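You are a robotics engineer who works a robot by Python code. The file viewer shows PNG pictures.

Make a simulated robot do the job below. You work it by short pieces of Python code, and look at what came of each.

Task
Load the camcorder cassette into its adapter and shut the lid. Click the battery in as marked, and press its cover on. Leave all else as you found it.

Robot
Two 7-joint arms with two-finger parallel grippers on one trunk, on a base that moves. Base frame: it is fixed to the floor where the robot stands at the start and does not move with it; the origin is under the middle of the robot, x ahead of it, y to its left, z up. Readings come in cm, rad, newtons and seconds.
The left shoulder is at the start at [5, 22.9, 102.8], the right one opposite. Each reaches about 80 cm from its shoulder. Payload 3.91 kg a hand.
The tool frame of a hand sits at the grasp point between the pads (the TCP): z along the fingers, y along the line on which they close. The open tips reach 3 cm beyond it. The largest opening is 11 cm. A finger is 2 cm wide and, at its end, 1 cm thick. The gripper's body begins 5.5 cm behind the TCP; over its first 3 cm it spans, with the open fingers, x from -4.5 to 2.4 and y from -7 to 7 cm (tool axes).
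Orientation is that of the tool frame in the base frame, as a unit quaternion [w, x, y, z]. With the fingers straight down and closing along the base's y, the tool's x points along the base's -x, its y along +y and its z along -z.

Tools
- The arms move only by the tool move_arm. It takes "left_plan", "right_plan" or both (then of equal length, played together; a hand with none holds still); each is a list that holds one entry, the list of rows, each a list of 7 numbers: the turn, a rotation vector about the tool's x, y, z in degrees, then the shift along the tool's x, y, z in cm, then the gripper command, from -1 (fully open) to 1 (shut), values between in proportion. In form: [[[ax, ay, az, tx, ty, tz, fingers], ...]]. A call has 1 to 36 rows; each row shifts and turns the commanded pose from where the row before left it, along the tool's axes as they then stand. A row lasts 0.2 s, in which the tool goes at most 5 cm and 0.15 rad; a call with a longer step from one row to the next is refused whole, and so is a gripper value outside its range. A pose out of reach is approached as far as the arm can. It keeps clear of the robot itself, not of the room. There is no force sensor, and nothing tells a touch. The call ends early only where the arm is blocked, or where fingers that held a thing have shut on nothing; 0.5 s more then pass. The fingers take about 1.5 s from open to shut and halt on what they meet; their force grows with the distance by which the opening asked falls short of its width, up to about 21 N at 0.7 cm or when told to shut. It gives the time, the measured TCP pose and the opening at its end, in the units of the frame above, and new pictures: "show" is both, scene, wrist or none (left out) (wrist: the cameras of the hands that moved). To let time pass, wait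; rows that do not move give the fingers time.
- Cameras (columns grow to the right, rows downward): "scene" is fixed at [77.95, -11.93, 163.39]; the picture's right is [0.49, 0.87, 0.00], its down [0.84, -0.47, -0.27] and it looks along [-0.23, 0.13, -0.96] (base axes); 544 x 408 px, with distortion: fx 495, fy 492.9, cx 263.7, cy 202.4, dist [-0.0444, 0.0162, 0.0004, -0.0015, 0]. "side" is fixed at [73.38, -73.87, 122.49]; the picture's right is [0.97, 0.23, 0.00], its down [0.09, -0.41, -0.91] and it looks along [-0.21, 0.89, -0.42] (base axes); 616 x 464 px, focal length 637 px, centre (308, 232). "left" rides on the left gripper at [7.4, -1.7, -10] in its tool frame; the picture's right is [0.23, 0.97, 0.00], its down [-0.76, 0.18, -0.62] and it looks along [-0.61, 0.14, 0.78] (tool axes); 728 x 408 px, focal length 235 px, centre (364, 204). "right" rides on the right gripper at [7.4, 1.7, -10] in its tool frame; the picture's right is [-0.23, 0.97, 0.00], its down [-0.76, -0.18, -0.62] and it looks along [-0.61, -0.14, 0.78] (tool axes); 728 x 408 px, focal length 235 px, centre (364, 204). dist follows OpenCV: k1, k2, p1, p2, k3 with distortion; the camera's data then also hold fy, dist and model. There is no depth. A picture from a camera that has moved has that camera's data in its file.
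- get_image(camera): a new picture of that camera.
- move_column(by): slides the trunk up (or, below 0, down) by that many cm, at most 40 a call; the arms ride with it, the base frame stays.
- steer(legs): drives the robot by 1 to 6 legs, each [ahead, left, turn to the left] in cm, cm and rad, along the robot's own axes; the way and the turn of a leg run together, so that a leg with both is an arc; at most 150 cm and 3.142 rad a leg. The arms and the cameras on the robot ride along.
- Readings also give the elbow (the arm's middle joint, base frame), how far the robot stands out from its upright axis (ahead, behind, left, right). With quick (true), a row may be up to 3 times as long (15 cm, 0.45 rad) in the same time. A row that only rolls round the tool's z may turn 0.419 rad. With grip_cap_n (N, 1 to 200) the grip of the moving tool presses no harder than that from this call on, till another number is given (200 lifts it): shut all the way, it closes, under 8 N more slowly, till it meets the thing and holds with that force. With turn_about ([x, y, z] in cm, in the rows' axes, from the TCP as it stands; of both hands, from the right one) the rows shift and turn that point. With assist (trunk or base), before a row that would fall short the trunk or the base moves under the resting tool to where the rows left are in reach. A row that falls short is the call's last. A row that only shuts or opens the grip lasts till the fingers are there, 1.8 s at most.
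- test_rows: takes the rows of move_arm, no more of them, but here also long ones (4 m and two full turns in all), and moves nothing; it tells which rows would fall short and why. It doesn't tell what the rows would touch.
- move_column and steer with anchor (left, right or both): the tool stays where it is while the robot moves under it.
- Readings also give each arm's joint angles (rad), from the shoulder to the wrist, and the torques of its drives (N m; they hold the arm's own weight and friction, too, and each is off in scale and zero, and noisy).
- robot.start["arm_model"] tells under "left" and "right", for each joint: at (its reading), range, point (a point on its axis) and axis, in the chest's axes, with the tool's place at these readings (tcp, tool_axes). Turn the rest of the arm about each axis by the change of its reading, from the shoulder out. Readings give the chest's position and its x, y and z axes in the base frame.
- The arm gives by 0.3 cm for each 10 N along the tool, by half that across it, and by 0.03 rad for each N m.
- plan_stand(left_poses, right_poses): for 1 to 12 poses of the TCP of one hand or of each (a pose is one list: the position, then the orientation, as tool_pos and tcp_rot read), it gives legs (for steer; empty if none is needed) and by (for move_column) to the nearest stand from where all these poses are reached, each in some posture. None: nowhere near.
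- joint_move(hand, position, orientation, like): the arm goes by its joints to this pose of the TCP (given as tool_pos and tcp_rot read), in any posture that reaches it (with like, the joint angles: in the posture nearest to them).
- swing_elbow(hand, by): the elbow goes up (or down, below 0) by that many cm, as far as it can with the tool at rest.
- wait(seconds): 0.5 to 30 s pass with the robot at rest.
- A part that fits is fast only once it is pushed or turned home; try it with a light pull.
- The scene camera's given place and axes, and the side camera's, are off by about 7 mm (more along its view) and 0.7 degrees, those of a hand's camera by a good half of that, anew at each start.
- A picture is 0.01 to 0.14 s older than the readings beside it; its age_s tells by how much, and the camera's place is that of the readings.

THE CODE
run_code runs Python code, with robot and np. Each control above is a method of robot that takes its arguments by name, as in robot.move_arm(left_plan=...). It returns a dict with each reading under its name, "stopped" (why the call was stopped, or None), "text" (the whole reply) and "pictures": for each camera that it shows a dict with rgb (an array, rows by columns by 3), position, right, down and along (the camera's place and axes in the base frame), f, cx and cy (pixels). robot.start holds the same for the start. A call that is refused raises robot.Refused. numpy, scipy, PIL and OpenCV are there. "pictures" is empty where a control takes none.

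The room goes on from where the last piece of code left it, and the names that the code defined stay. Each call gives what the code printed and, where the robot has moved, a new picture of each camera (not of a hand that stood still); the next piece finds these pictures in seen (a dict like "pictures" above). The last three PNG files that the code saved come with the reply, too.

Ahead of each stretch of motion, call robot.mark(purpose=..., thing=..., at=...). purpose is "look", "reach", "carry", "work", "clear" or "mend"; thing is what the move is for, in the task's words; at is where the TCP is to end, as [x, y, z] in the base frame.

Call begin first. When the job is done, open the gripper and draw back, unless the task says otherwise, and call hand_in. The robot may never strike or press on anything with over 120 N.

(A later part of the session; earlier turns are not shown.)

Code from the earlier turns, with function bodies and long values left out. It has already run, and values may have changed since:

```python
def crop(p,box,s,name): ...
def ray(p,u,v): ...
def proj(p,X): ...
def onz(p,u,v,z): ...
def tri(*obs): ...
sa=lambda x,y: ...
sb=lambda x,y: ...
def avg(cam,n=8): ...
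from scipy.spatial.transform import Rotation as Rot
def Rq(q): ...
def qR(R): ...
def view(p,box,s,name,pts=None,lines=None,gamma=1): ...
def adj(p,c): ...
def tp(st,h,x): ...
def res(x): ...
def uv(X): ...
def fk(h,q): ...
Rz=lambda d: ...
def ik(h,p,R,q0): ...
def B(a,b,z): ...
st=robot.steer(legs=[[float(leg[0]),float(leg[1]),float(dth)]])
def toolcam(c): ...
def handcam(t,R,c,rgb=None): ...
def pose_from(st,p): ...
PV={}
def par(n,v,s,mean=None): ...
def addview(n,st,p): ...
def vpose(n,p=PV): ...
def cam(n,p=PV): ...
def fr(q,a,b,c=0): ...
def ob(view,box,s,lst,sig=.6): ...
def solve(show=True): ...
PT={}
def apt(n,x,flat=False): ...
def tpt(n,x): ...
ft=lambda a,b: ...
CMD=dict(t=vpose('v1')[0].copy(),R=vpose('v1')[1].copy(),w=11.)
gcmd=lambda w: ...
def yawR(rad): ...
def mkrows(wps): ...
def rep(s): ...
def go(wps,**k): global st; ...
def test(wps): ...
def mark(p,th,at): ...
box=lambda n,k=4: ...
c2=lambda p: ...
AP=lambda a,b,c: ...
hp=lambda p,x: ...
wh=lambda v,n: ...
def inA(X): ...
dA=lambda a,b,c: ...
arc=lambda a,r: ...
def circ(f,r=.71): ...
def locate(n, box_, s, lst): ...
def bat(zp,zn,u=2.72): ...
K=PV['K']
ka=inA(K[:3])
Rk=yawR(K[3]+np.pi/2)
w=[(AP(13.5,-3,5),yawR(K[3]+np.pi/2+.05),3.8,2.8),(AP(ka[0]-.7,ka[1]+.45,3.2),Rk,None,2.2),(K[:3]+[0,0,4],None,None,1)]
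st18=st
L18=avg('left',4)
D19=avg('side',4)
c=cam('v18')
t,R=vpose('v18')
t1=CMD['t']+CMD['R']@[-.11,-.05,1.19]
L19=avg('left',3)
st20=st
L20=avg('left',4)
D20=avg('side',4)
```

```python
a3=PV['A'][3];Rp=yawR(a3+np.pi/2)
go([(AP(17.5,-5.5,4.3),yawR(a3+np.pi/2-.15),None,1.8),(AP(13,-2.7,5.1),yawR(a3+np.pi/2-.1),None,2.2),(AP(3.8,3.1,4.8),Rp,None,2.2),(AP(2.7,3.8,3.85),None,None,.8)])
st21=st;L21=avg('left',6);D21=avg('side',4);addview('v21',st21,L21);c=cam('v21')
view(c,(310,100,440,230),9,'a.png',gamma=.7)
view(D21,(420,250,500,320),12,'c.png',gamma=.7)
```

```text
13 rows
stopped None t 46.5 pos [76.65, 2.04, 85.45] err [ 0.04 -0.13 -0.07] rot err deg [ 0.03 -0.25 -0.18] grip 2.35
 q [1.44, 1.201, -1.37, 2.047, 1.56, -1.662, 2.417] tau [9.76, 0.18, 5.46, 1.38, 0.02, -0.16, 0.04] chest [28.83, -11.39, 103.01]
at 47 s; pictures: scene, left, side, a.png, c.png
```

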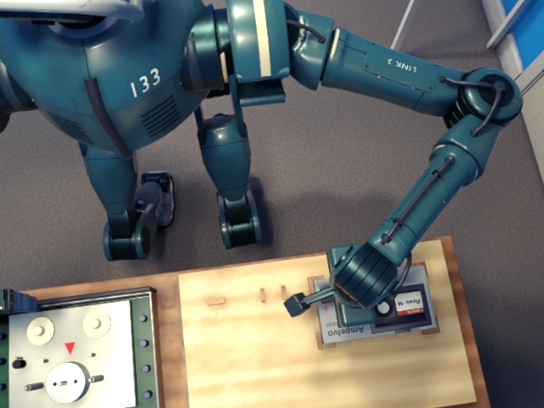

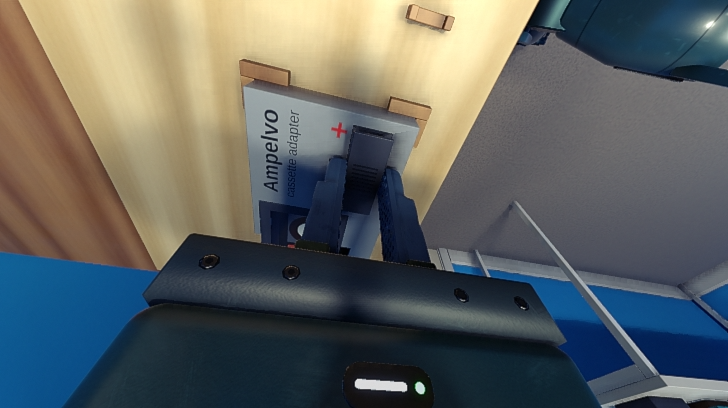

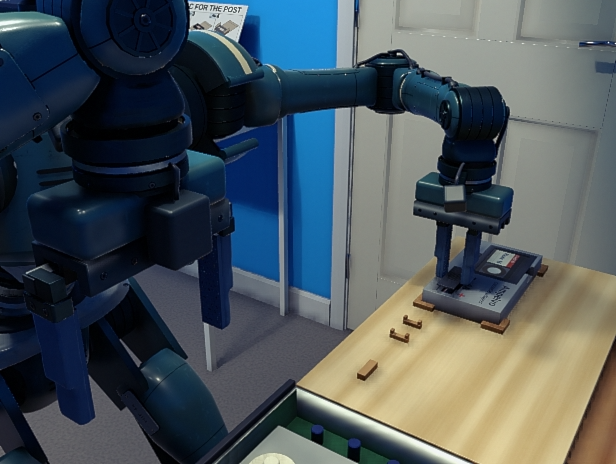

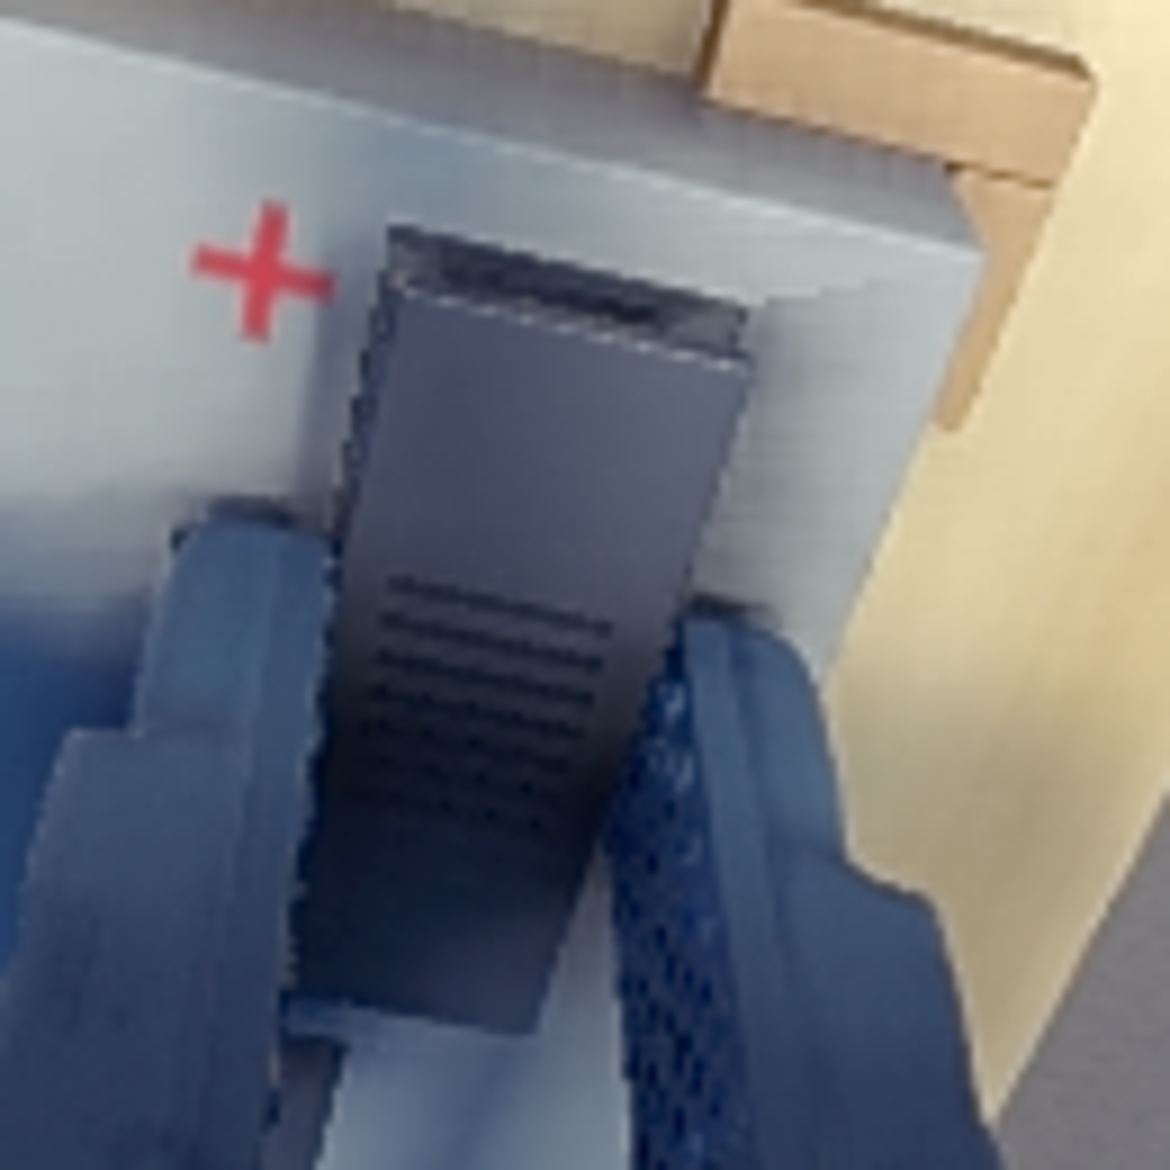

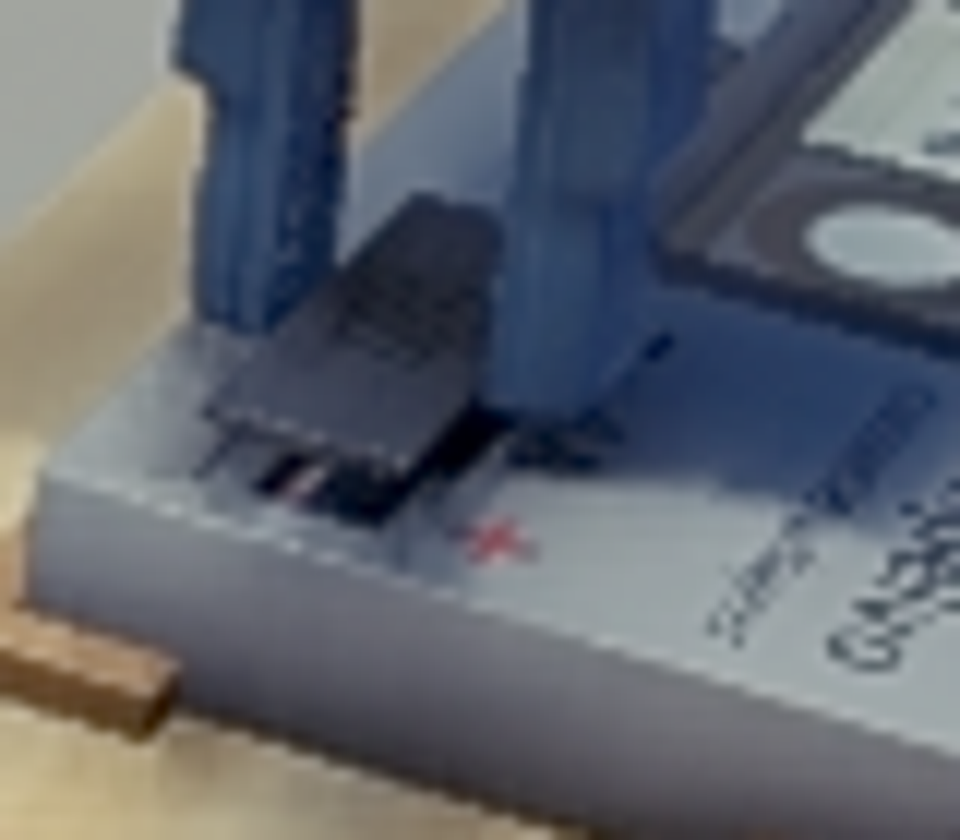

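```python
par('HK',[0,0,2.85,0,0,0],[.3,.04,.08,.006,.006,.01])
hk=lambda p,x:p['HK'][:3]+Rot.from_rotvec(p['HK'][3:]).apply(x)
for n,(a,b) in dict(g4=(1,-1),g1=(1,1),g2=(-1,1),g3=(-1,-1)).items():
    PT[n]=lambda p,a=a,b=b:hk(p,[a*p['Kdim'][1],b*p['Kdim'][0],0])
    PT[n+'b']=lambda p,a=a,b=b:hk(p,[a*p['Kdim'][1],b*p['Kdim'][0],p['Kt'][0]])
ob('T',(290,100),7,[('g4',(448,223)),('g1',(727,285)),('g2',(553,807)),('g4b',(451,212)),('g1b',(724,274))],.35)
ob('D',(530,340),12,[(wh('v20','g1'),(192,495)),(wh('v20','g2'),(486,202)),(wh('v20','g4'),(458,618))],.5)
ob('v21',(310,100),9,[('r4',(389,222)),('r1',(752,309)),('plus',(263,273)),('nR',(990,259))],.35)
ob('D',(420,250),12,[(wh('v21','g1'),(203,403)),(wh('v21','g2'),(412,190)),(wh('v21','g4'),(408,466))],.6)
solve(False)
for k in['HK','rec','Kdim','Kt','dv21']:print(k,PV[k])
for n in['g1b','g2b','g3b','g4b']:print(n,inA(wh('v21',n)(PV)))
print('tcp',inA(vpose('v21')[0]),'cmd',inA(CMD['t']))
```

```text
HK [-0.002  0.001  2.868  0.     0.    -0.   ]
rec [1.476 3.953 0.691 6.761]
Kdim [1.179 2.978]
Kt [0.178]
dv21 [-0.013  0.019 -0.039  0.    -0.     0.   ]
g1b [1.517 0.728 0.723]
g2b [1.53  6.685 0.729]
g3b [3.888 6.68  0.738]
g4b [3.875 0.723 0.732]
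tcp [2.693 3.698 3.777] cmd [2.696 3.801 3.847]
at 47 s; pictures: none, as the robot has not moved
```

```python
go([(CMD['t']+dA(.015,.025,-.74),None,None,.25)])
st22=st;L22=avg('left',6);D22=avg('side',4);addview('v22',st22,L22);c=cam('v22')
view(c,(310,100,440,230),9,'a.png',gamma=.7)
view(D22,(420,250,500,320),12,'c.png',gamma=.7)
```

```text
3 rows
stopped None t 47.4 pos [76.73, 2.08, 84.73] err [ 0.09 -0.11 -0.05] rot err deg [ 0.   -0.41 -0.18] grip 2.35
 q [1.424, 1.201, -1.375, 2.047, 1.546, -1.646, 2.416] tau [9.57, 0.22, 5.32, 1.31, 0.09, -0.24, -0.02] chest [28.83, -11.4, 103.01]
at 47 s; pictures: scene, left, side, a.png, c.png
```

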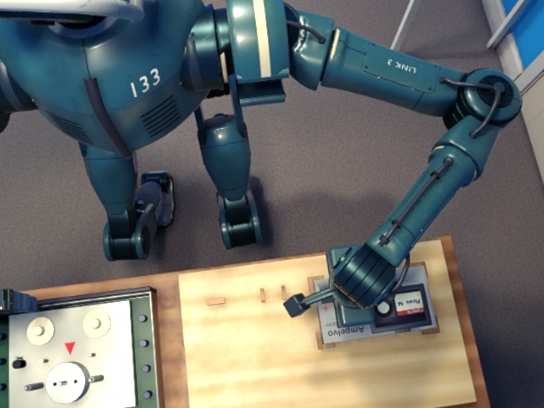

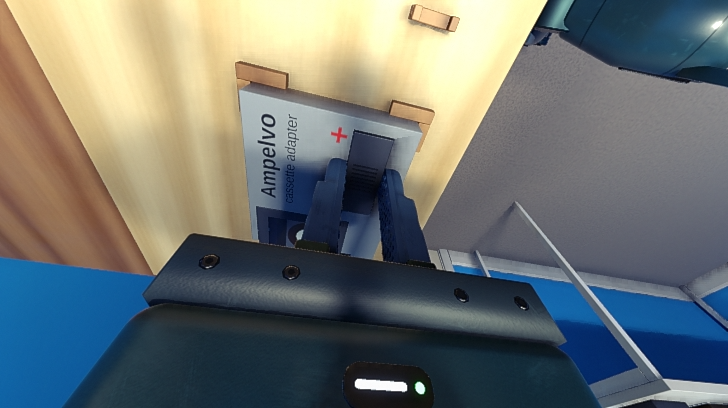

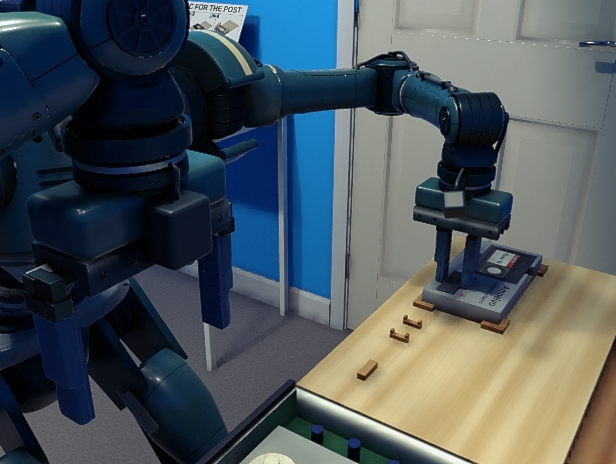

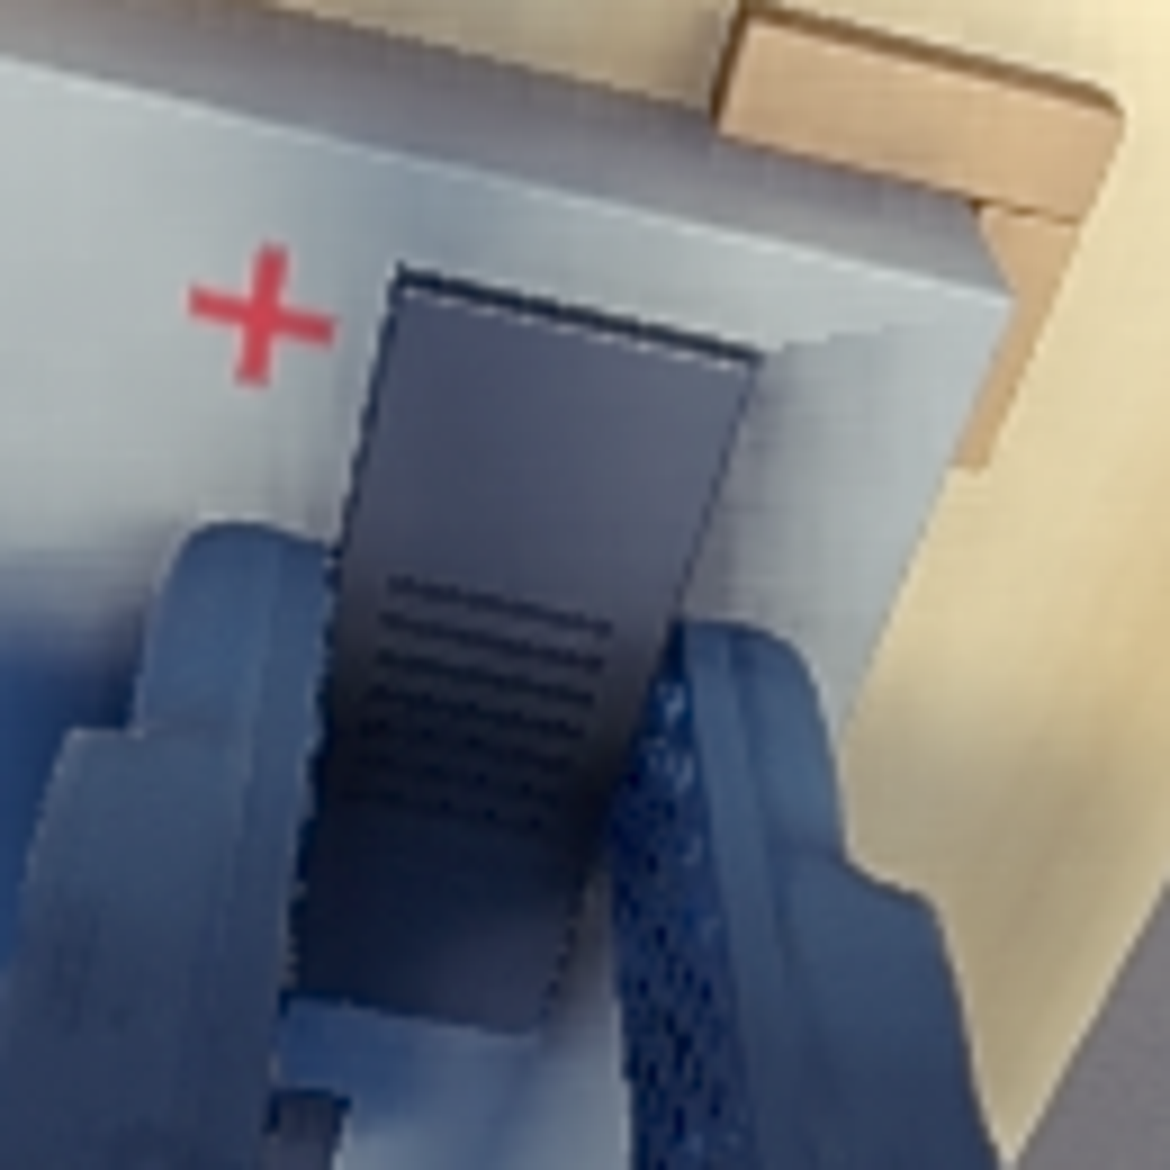

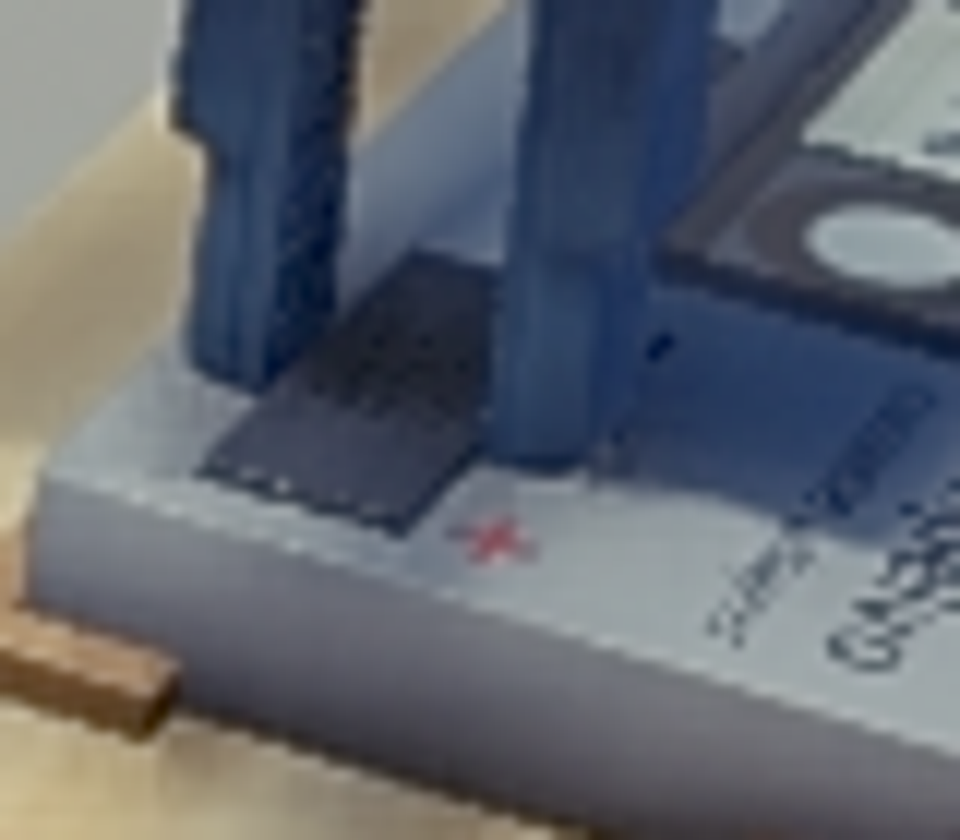

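```python
locate('v22',(310,100),9,[('r4',(396,263)),('r1',(768,355)),('plus',(262,314)),('nR',(1016,303))])
G=np.array([inA(wh('v22',n)(PV)) for n in['g1b','g2b','g3b','g4b']]);print(G,G.mean(0))
if abs(G.mean(0)[0]-2.715)<.06 and abs(G.mean(0)[1]-3.726)<.06:
    mark('clear','battery cover',CMD['t']+[0,0,.8])
    go([(None,None,2.9,1),(CMD['t']+[0,0,.8],None,None,.8)])
    st23=st;L23=avg('left',6);D23=avg('side',4);addview('v23',st23,L23);c=cam('v23')
    view(c,(310,100,440,230),9,'a.png',gamma=.7)
    view(D23,(420,250,500,320),12,'c.png',gamma=.7)
```

```text
v22 d [-0.044 -0.012 -0.008 -0.    -0.     0.   ] rms 0.5 tcp [2.744 3.688 3.091] cmd [2.711 3.826 3.107]
[[1.573 0.723 0.031]
 [1.59  6.679 0.045]
 [3.948 6.673 0.059]
 [3.931 0.716 0.045]] [2.76  3.698 0.045]
2 rows
stopped None t 48.5 pos [76.58, 2.05, 85.47] err [-0.06 -0.14 -0.11] rot err deg [ 0.03 -0.25 -0.18] grip 2.82
 q [1.438, 1.201, -1.365, 2.047, 1.56, -1.665, 2.417] tau [10.23, -0.31, 5.38, 1.37, 0.07, -0.26, 0.02] chest [28.83, -11.4, 103.01]
at 49 s; pictures: scene, left, side, a.png, c.png
```

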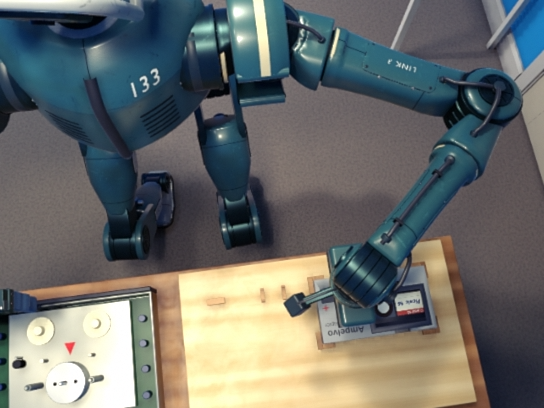

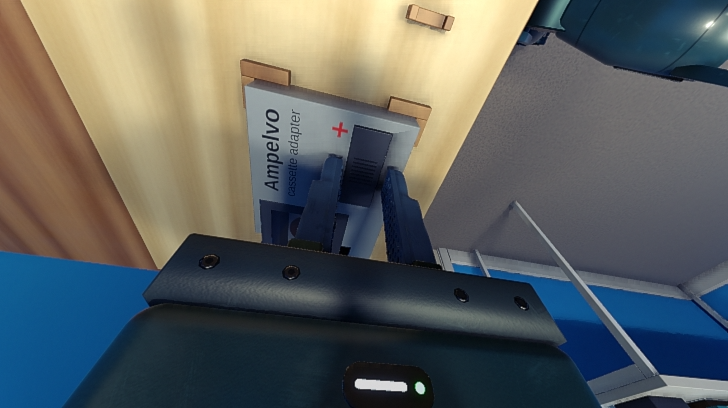

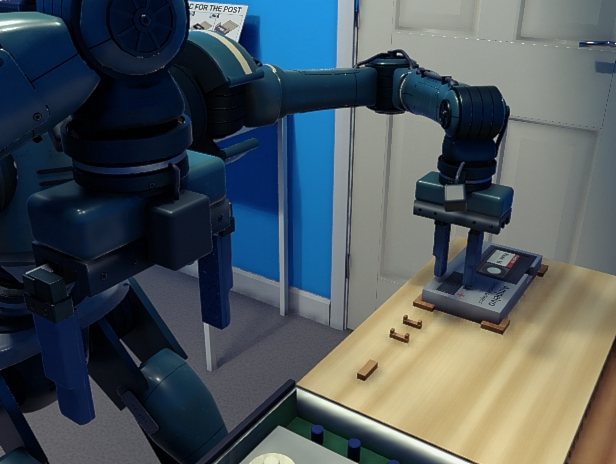

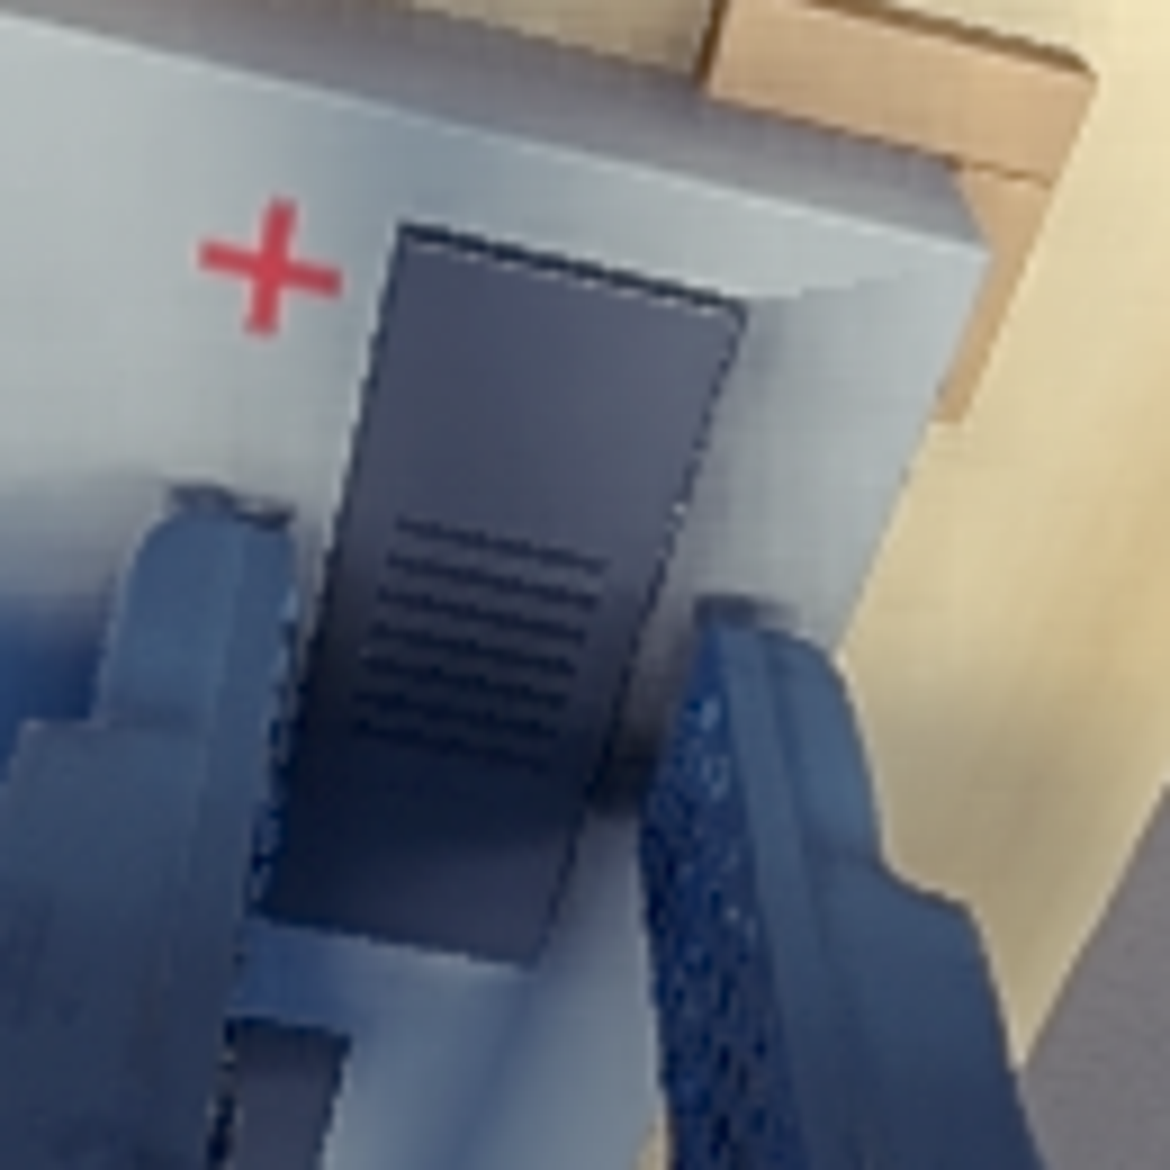

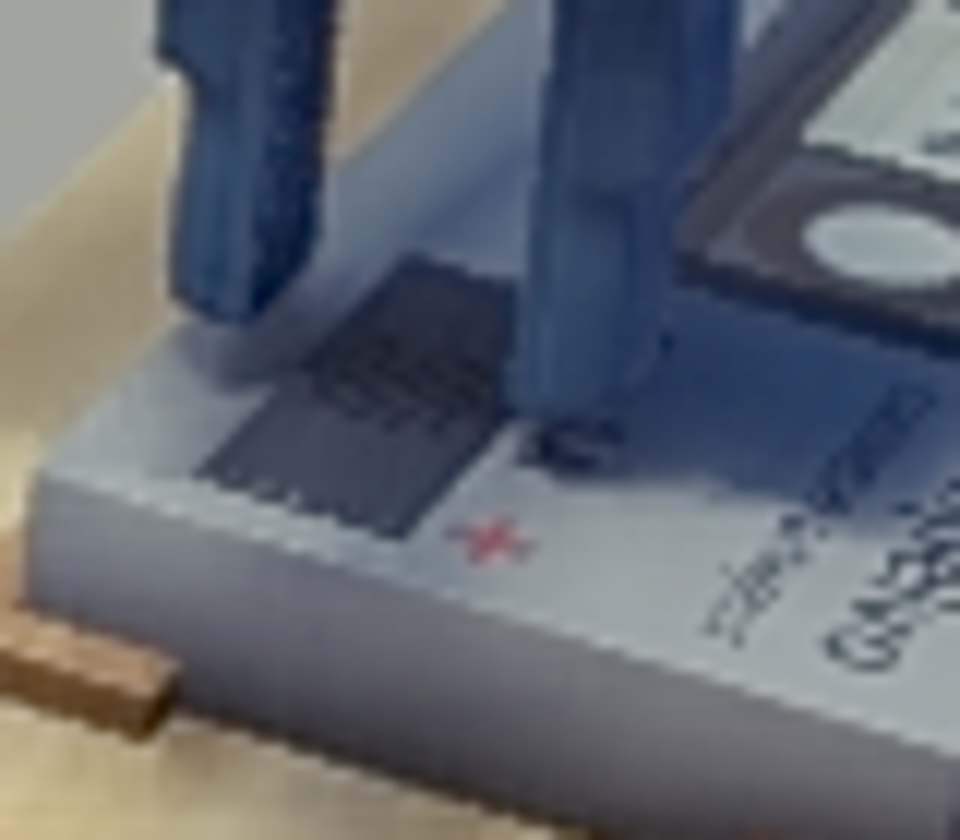

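```python
t0=CMD['t'].copy()
mark('work','battery cover',AP(2.7,3.73,2.95))
go([(t0+dA(-.05,0,-.2),None,0,.07),(t0+dA(-.07,0,-.6),None,None,.2),(t0+dA(-.07,0,-1.52),None,None,.2)],grip_cap_n=200)
st24=st;L24=avg('left',6);D24=avg('side',4);addview('v24',st24,L24);c=cam('v24');print(inA(vpose('v24')[0]))
view(c,(310,100,440,230),9,'a.png',gamma=.7)
view(D24,(420,250,500,320),12,'c.png',gamma=.7)
```

```text
11 rows
stopped None t 51.7 pos [76.55, 2.05, 84.6] err [-0.02 -0.16  0.54] rot err deg [ 0.   -0.41 -0.09] grip 0.01
 q [1.415, 1.206, -1.37, 2.049, 1.539, -1.642, 2.414] tau [3.48, -0.29, 0.98, 1.13, -0.24, 0.53, 0.02] chest [28.72, -11.52, 103.06]
[2.702 3.766 3.017]
at 52 s; pictures: scene, left, side, a.png, c.png
```

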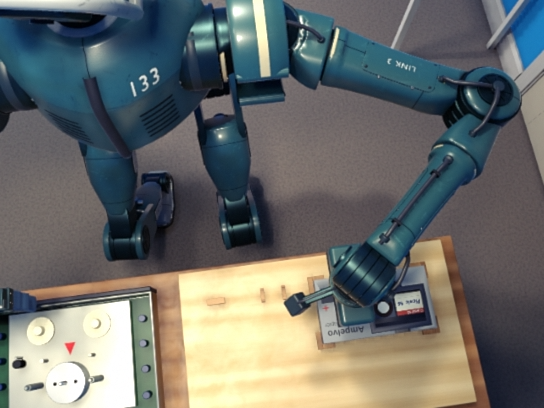

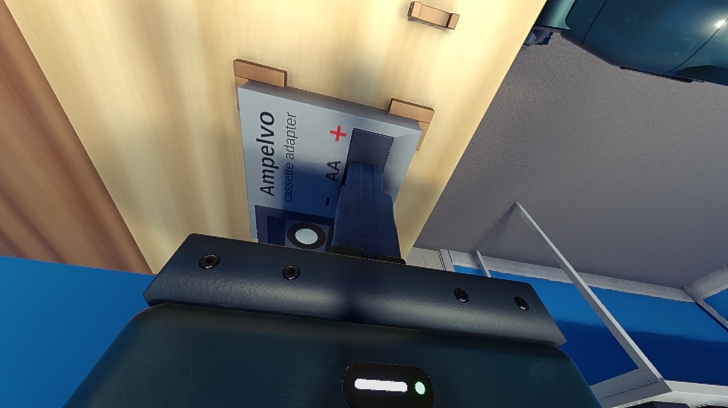

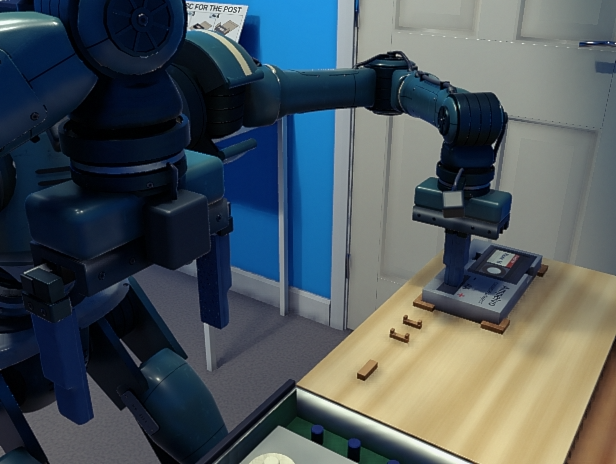

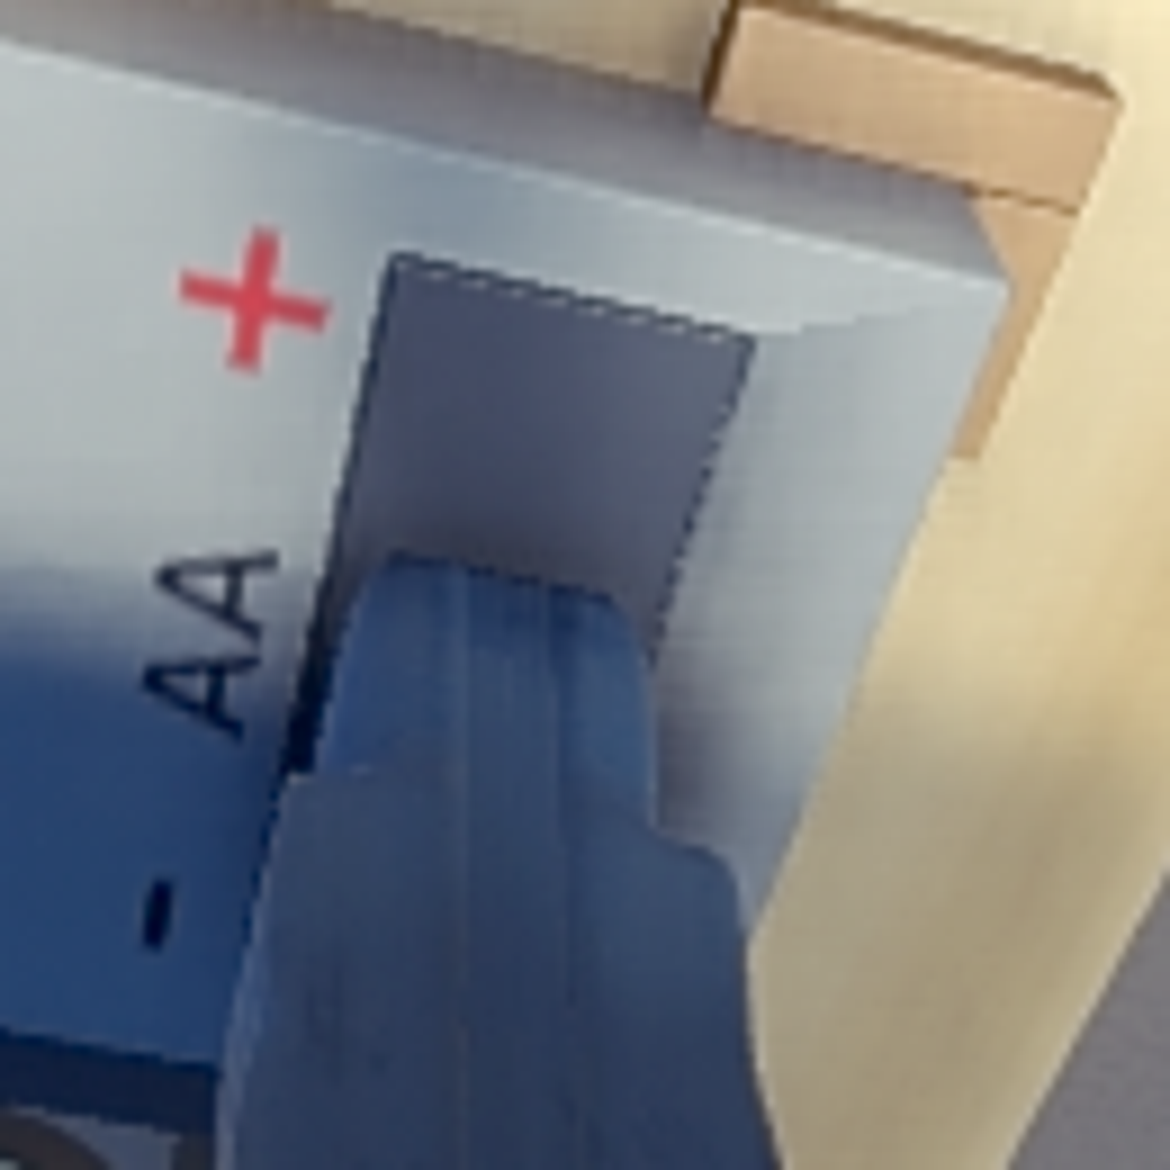

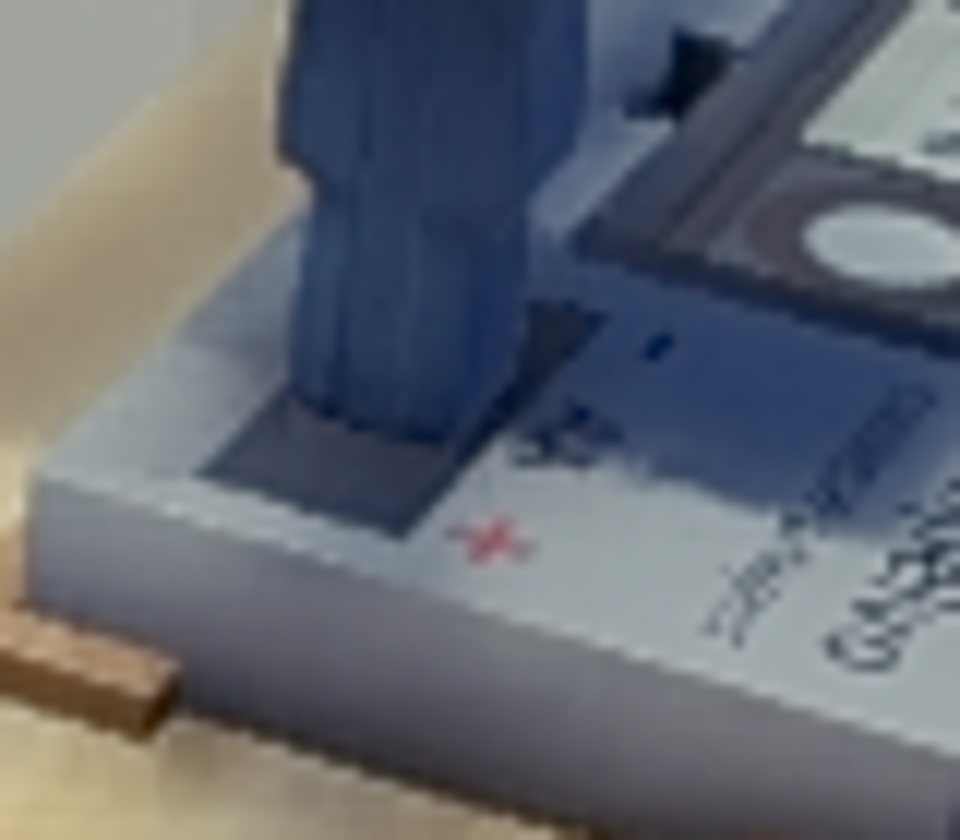

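```python
t0=CMD['t'].copy()
mark('clear','battery cover',AP(-3,3.8,15))
go([(t0+[0,0,1.2],None,0,.6),(t0+[0,0,3],None,4.5,.9)])
st25=st;L25=avg('left',6);D25=avg('side',6);addview('v25',st25,L25);c=cam('v25')
view(c,(310,95,440,215),10,'a.png',gamma=.7)
view(D25,(415,230,555,330),9,'c.png',gamma=.7)
```

```text
4 rows
stopped None t 53.1 pos [76.48, 2.07, 86.93] err [-0.09 -0.14 -0.13] rot err deg [ 0.19 -0.28 -0.24] grip 4.51
 q [1.456, 1.201, -1.335, 2.049, 1.588, -1.703, 2.419] tau [9.61, 0.5, 5.43, 1.2, 0.05, -0.23, -0.02] chest [28.69, -11.32, 102.87]
at 53 s; pictures: scene, left, side, a.png, c.png
```

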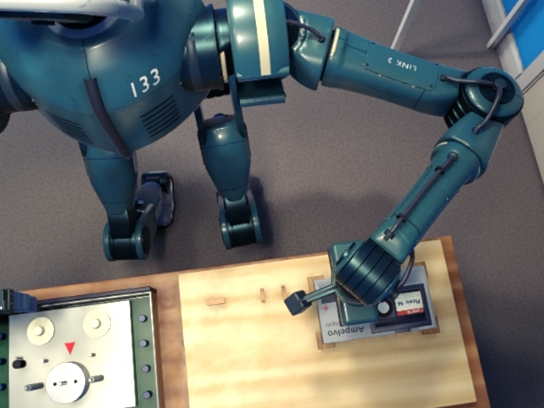

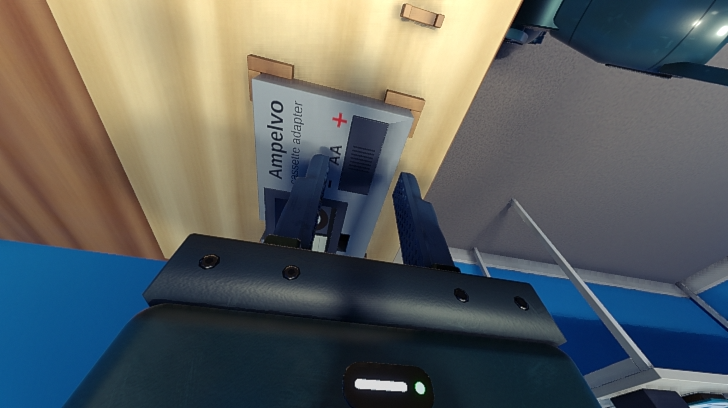

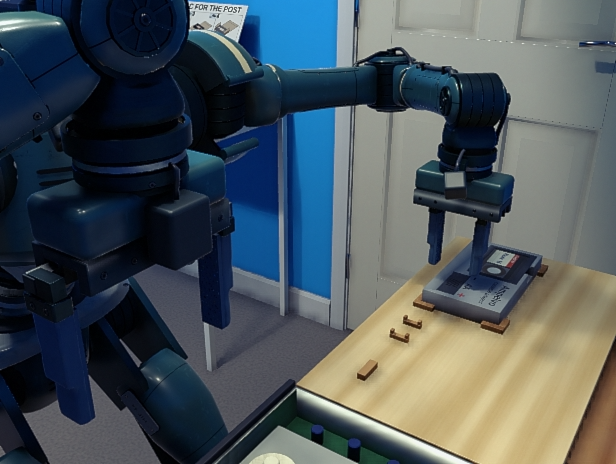

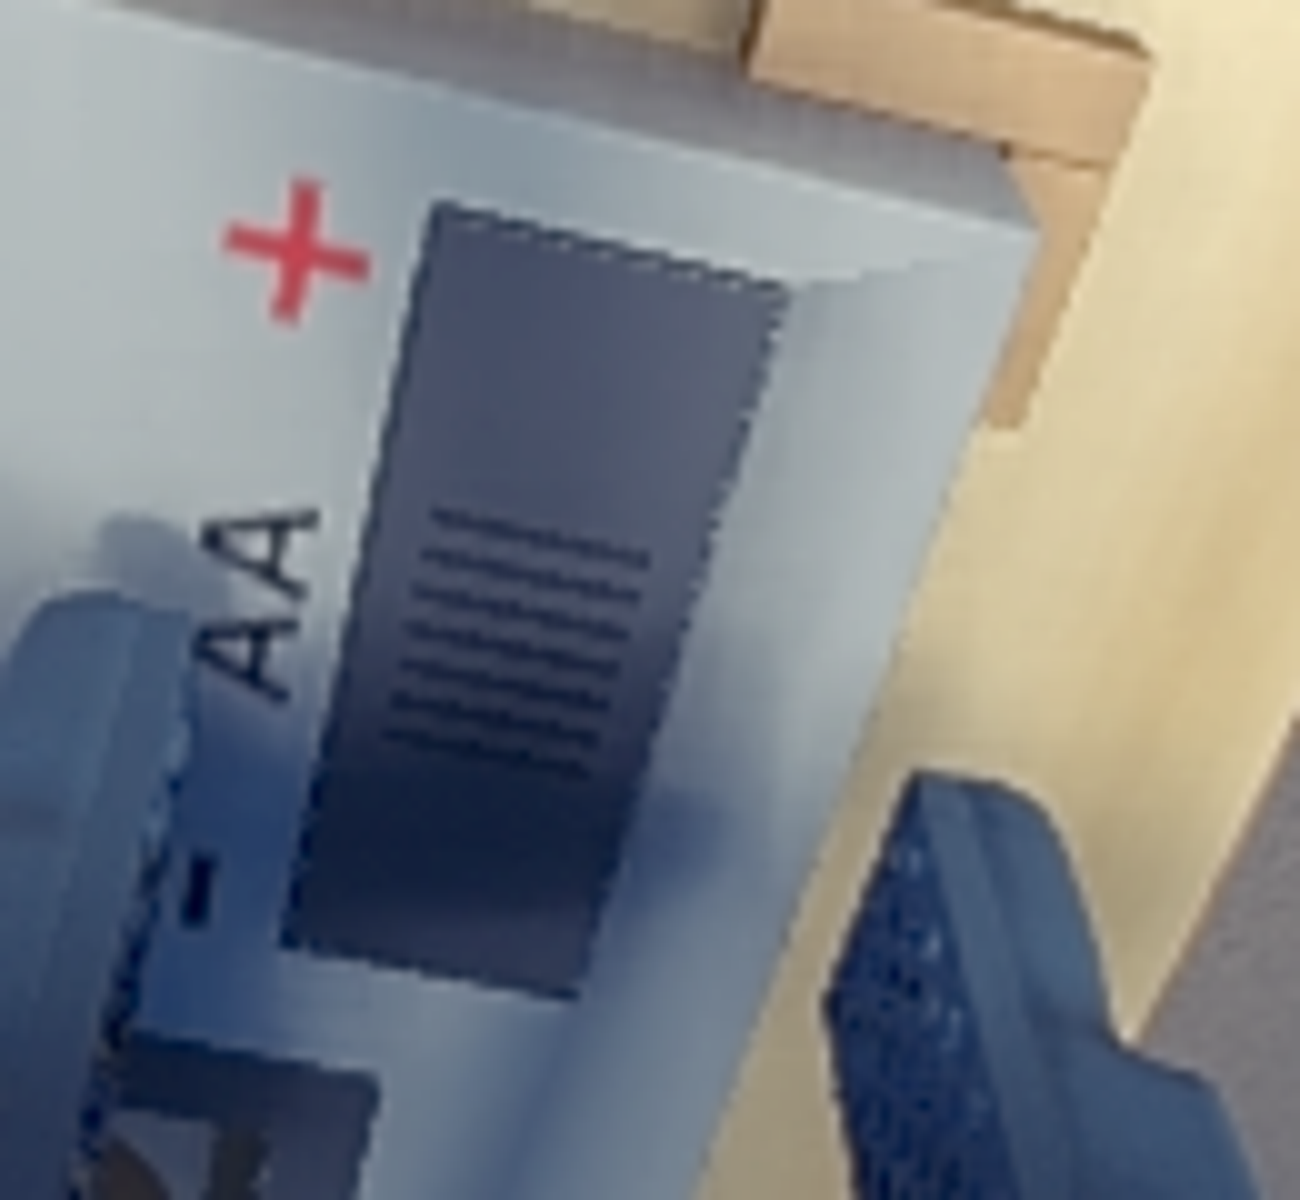

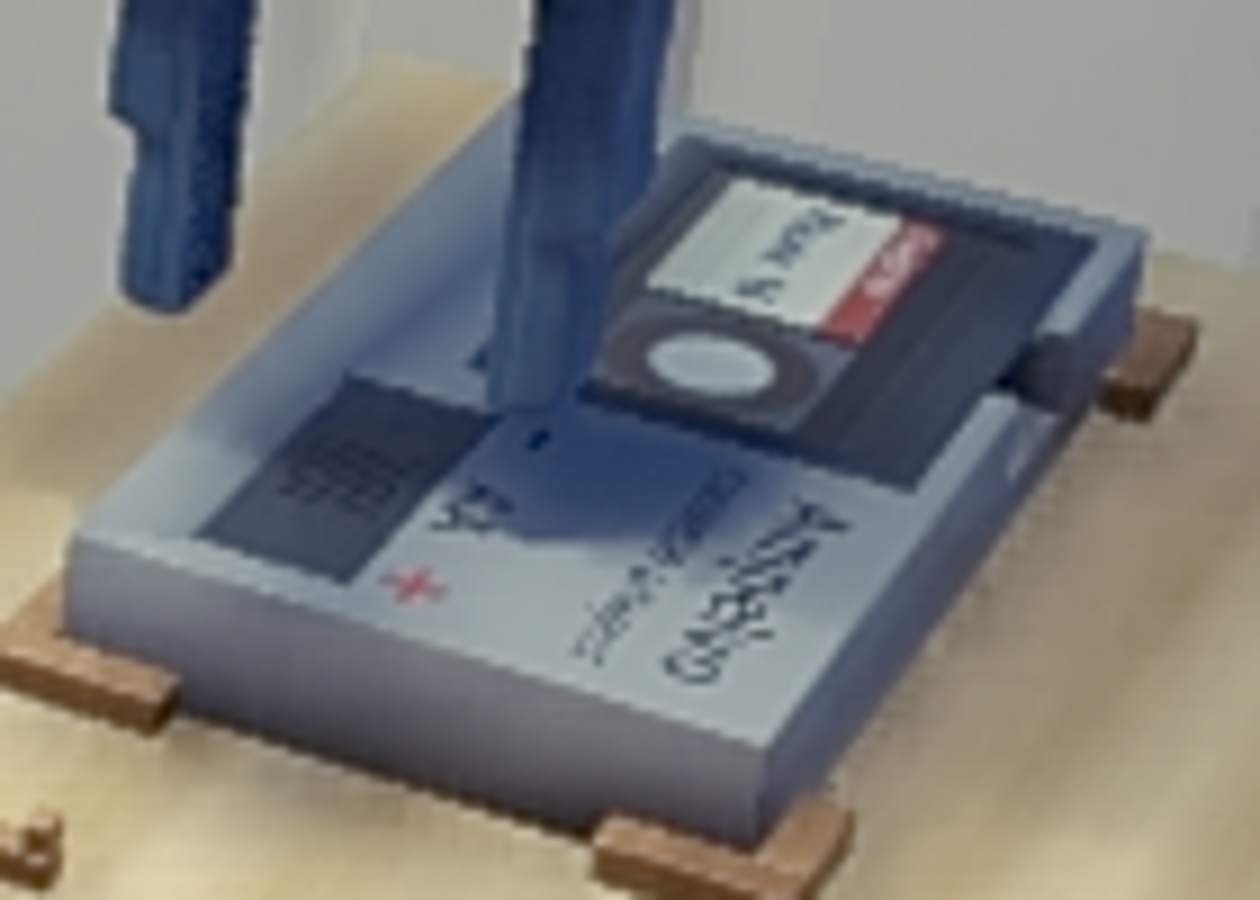

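```python
w=[(AP(1.5,3.8,9),None,7.5,2.2),(AP(-3,3.8,15),None,11,2.5)];test(w)
mark('clear','battery cover',AP(-3,3.8,15))
go(w)
D26=avg('side',6);S26=avg('scene',6)
view(D26,(415,230,555,330),9,'a.png',gamma=.7)
view(S26,(300,250,460,360),7,'b.png')
```

```text
every row is in reach
5 rows
stopped None t 54.6 pos [71.22, 4.21, 96.59] err [-0.09 -0.03 -0.08] rot err deg [ 0.13 -0.19 -0.24] grip 10.99
 q [1.693, 1.265, -1.234, 2.164, 1.864, -1.922, 2.534] tau [7.87, -2.35, 4.48, -0.39, 0.08, -0.32, -0.03] chest [28.85, -11.5, 102.68]
at 55 s; pictures: scene, left, side, a.png, b.png
```

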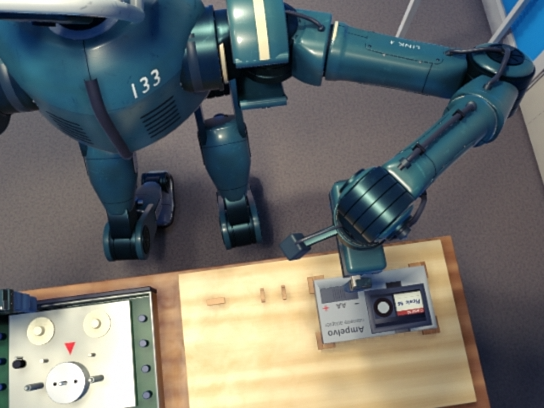

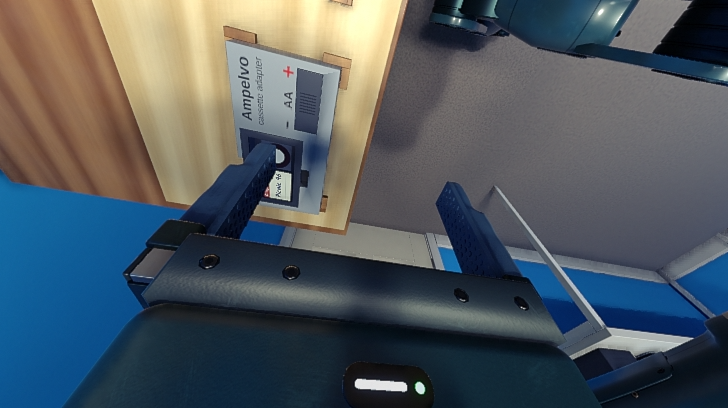

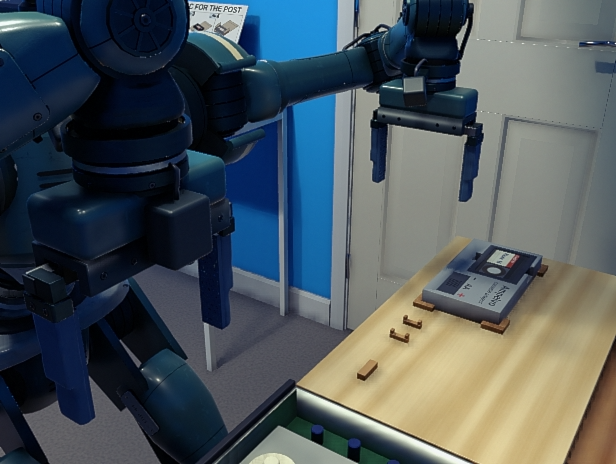

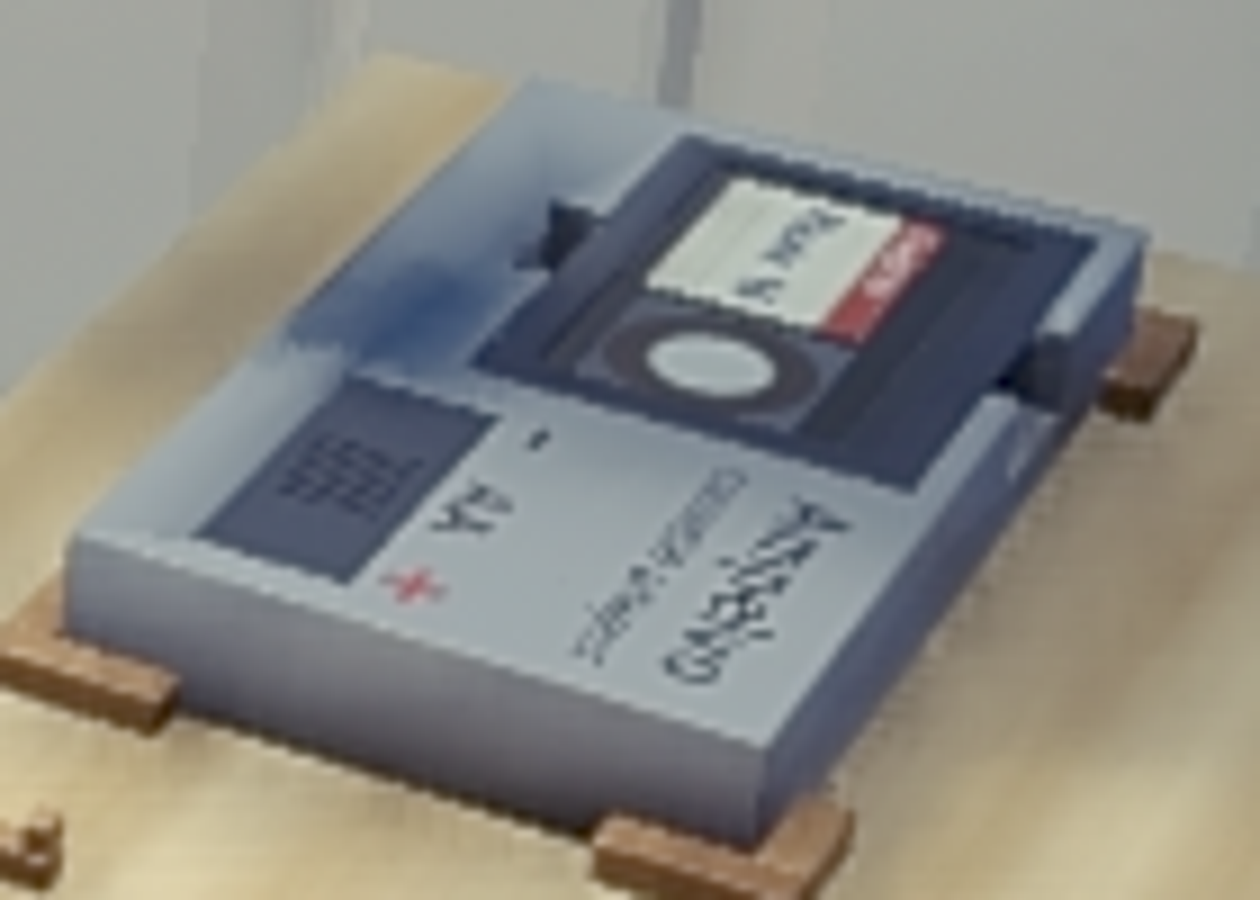

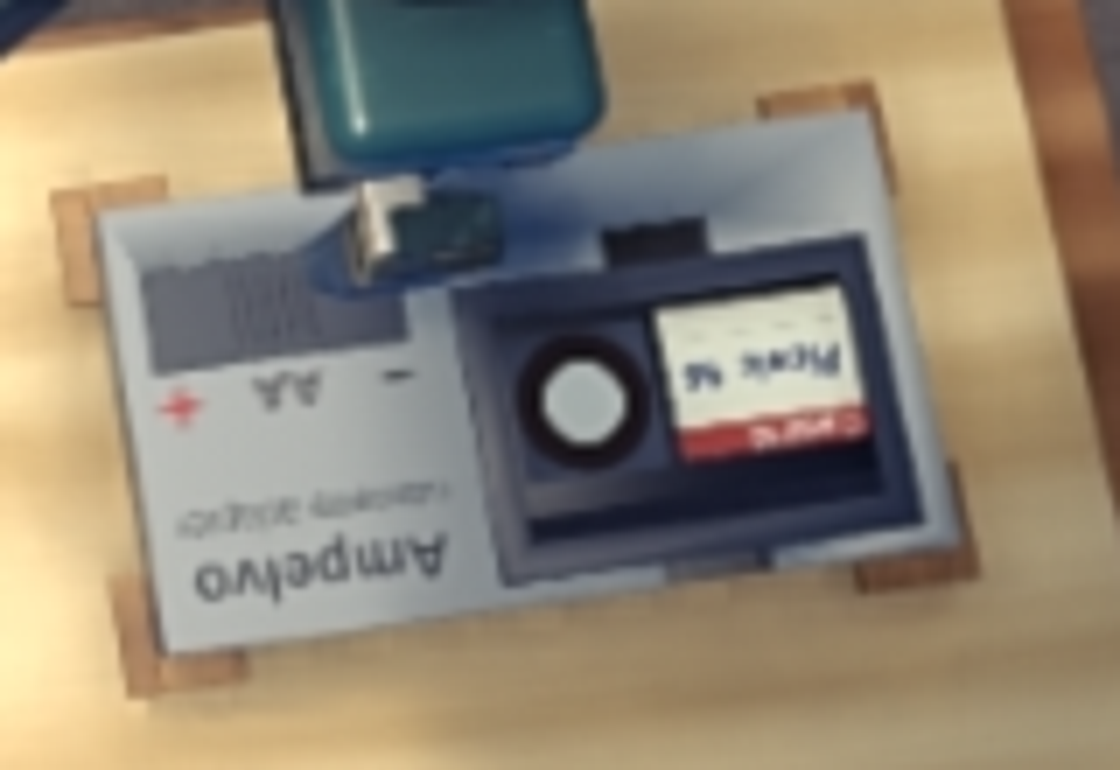

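Request:
hand_in()

```text
Handed in.
```

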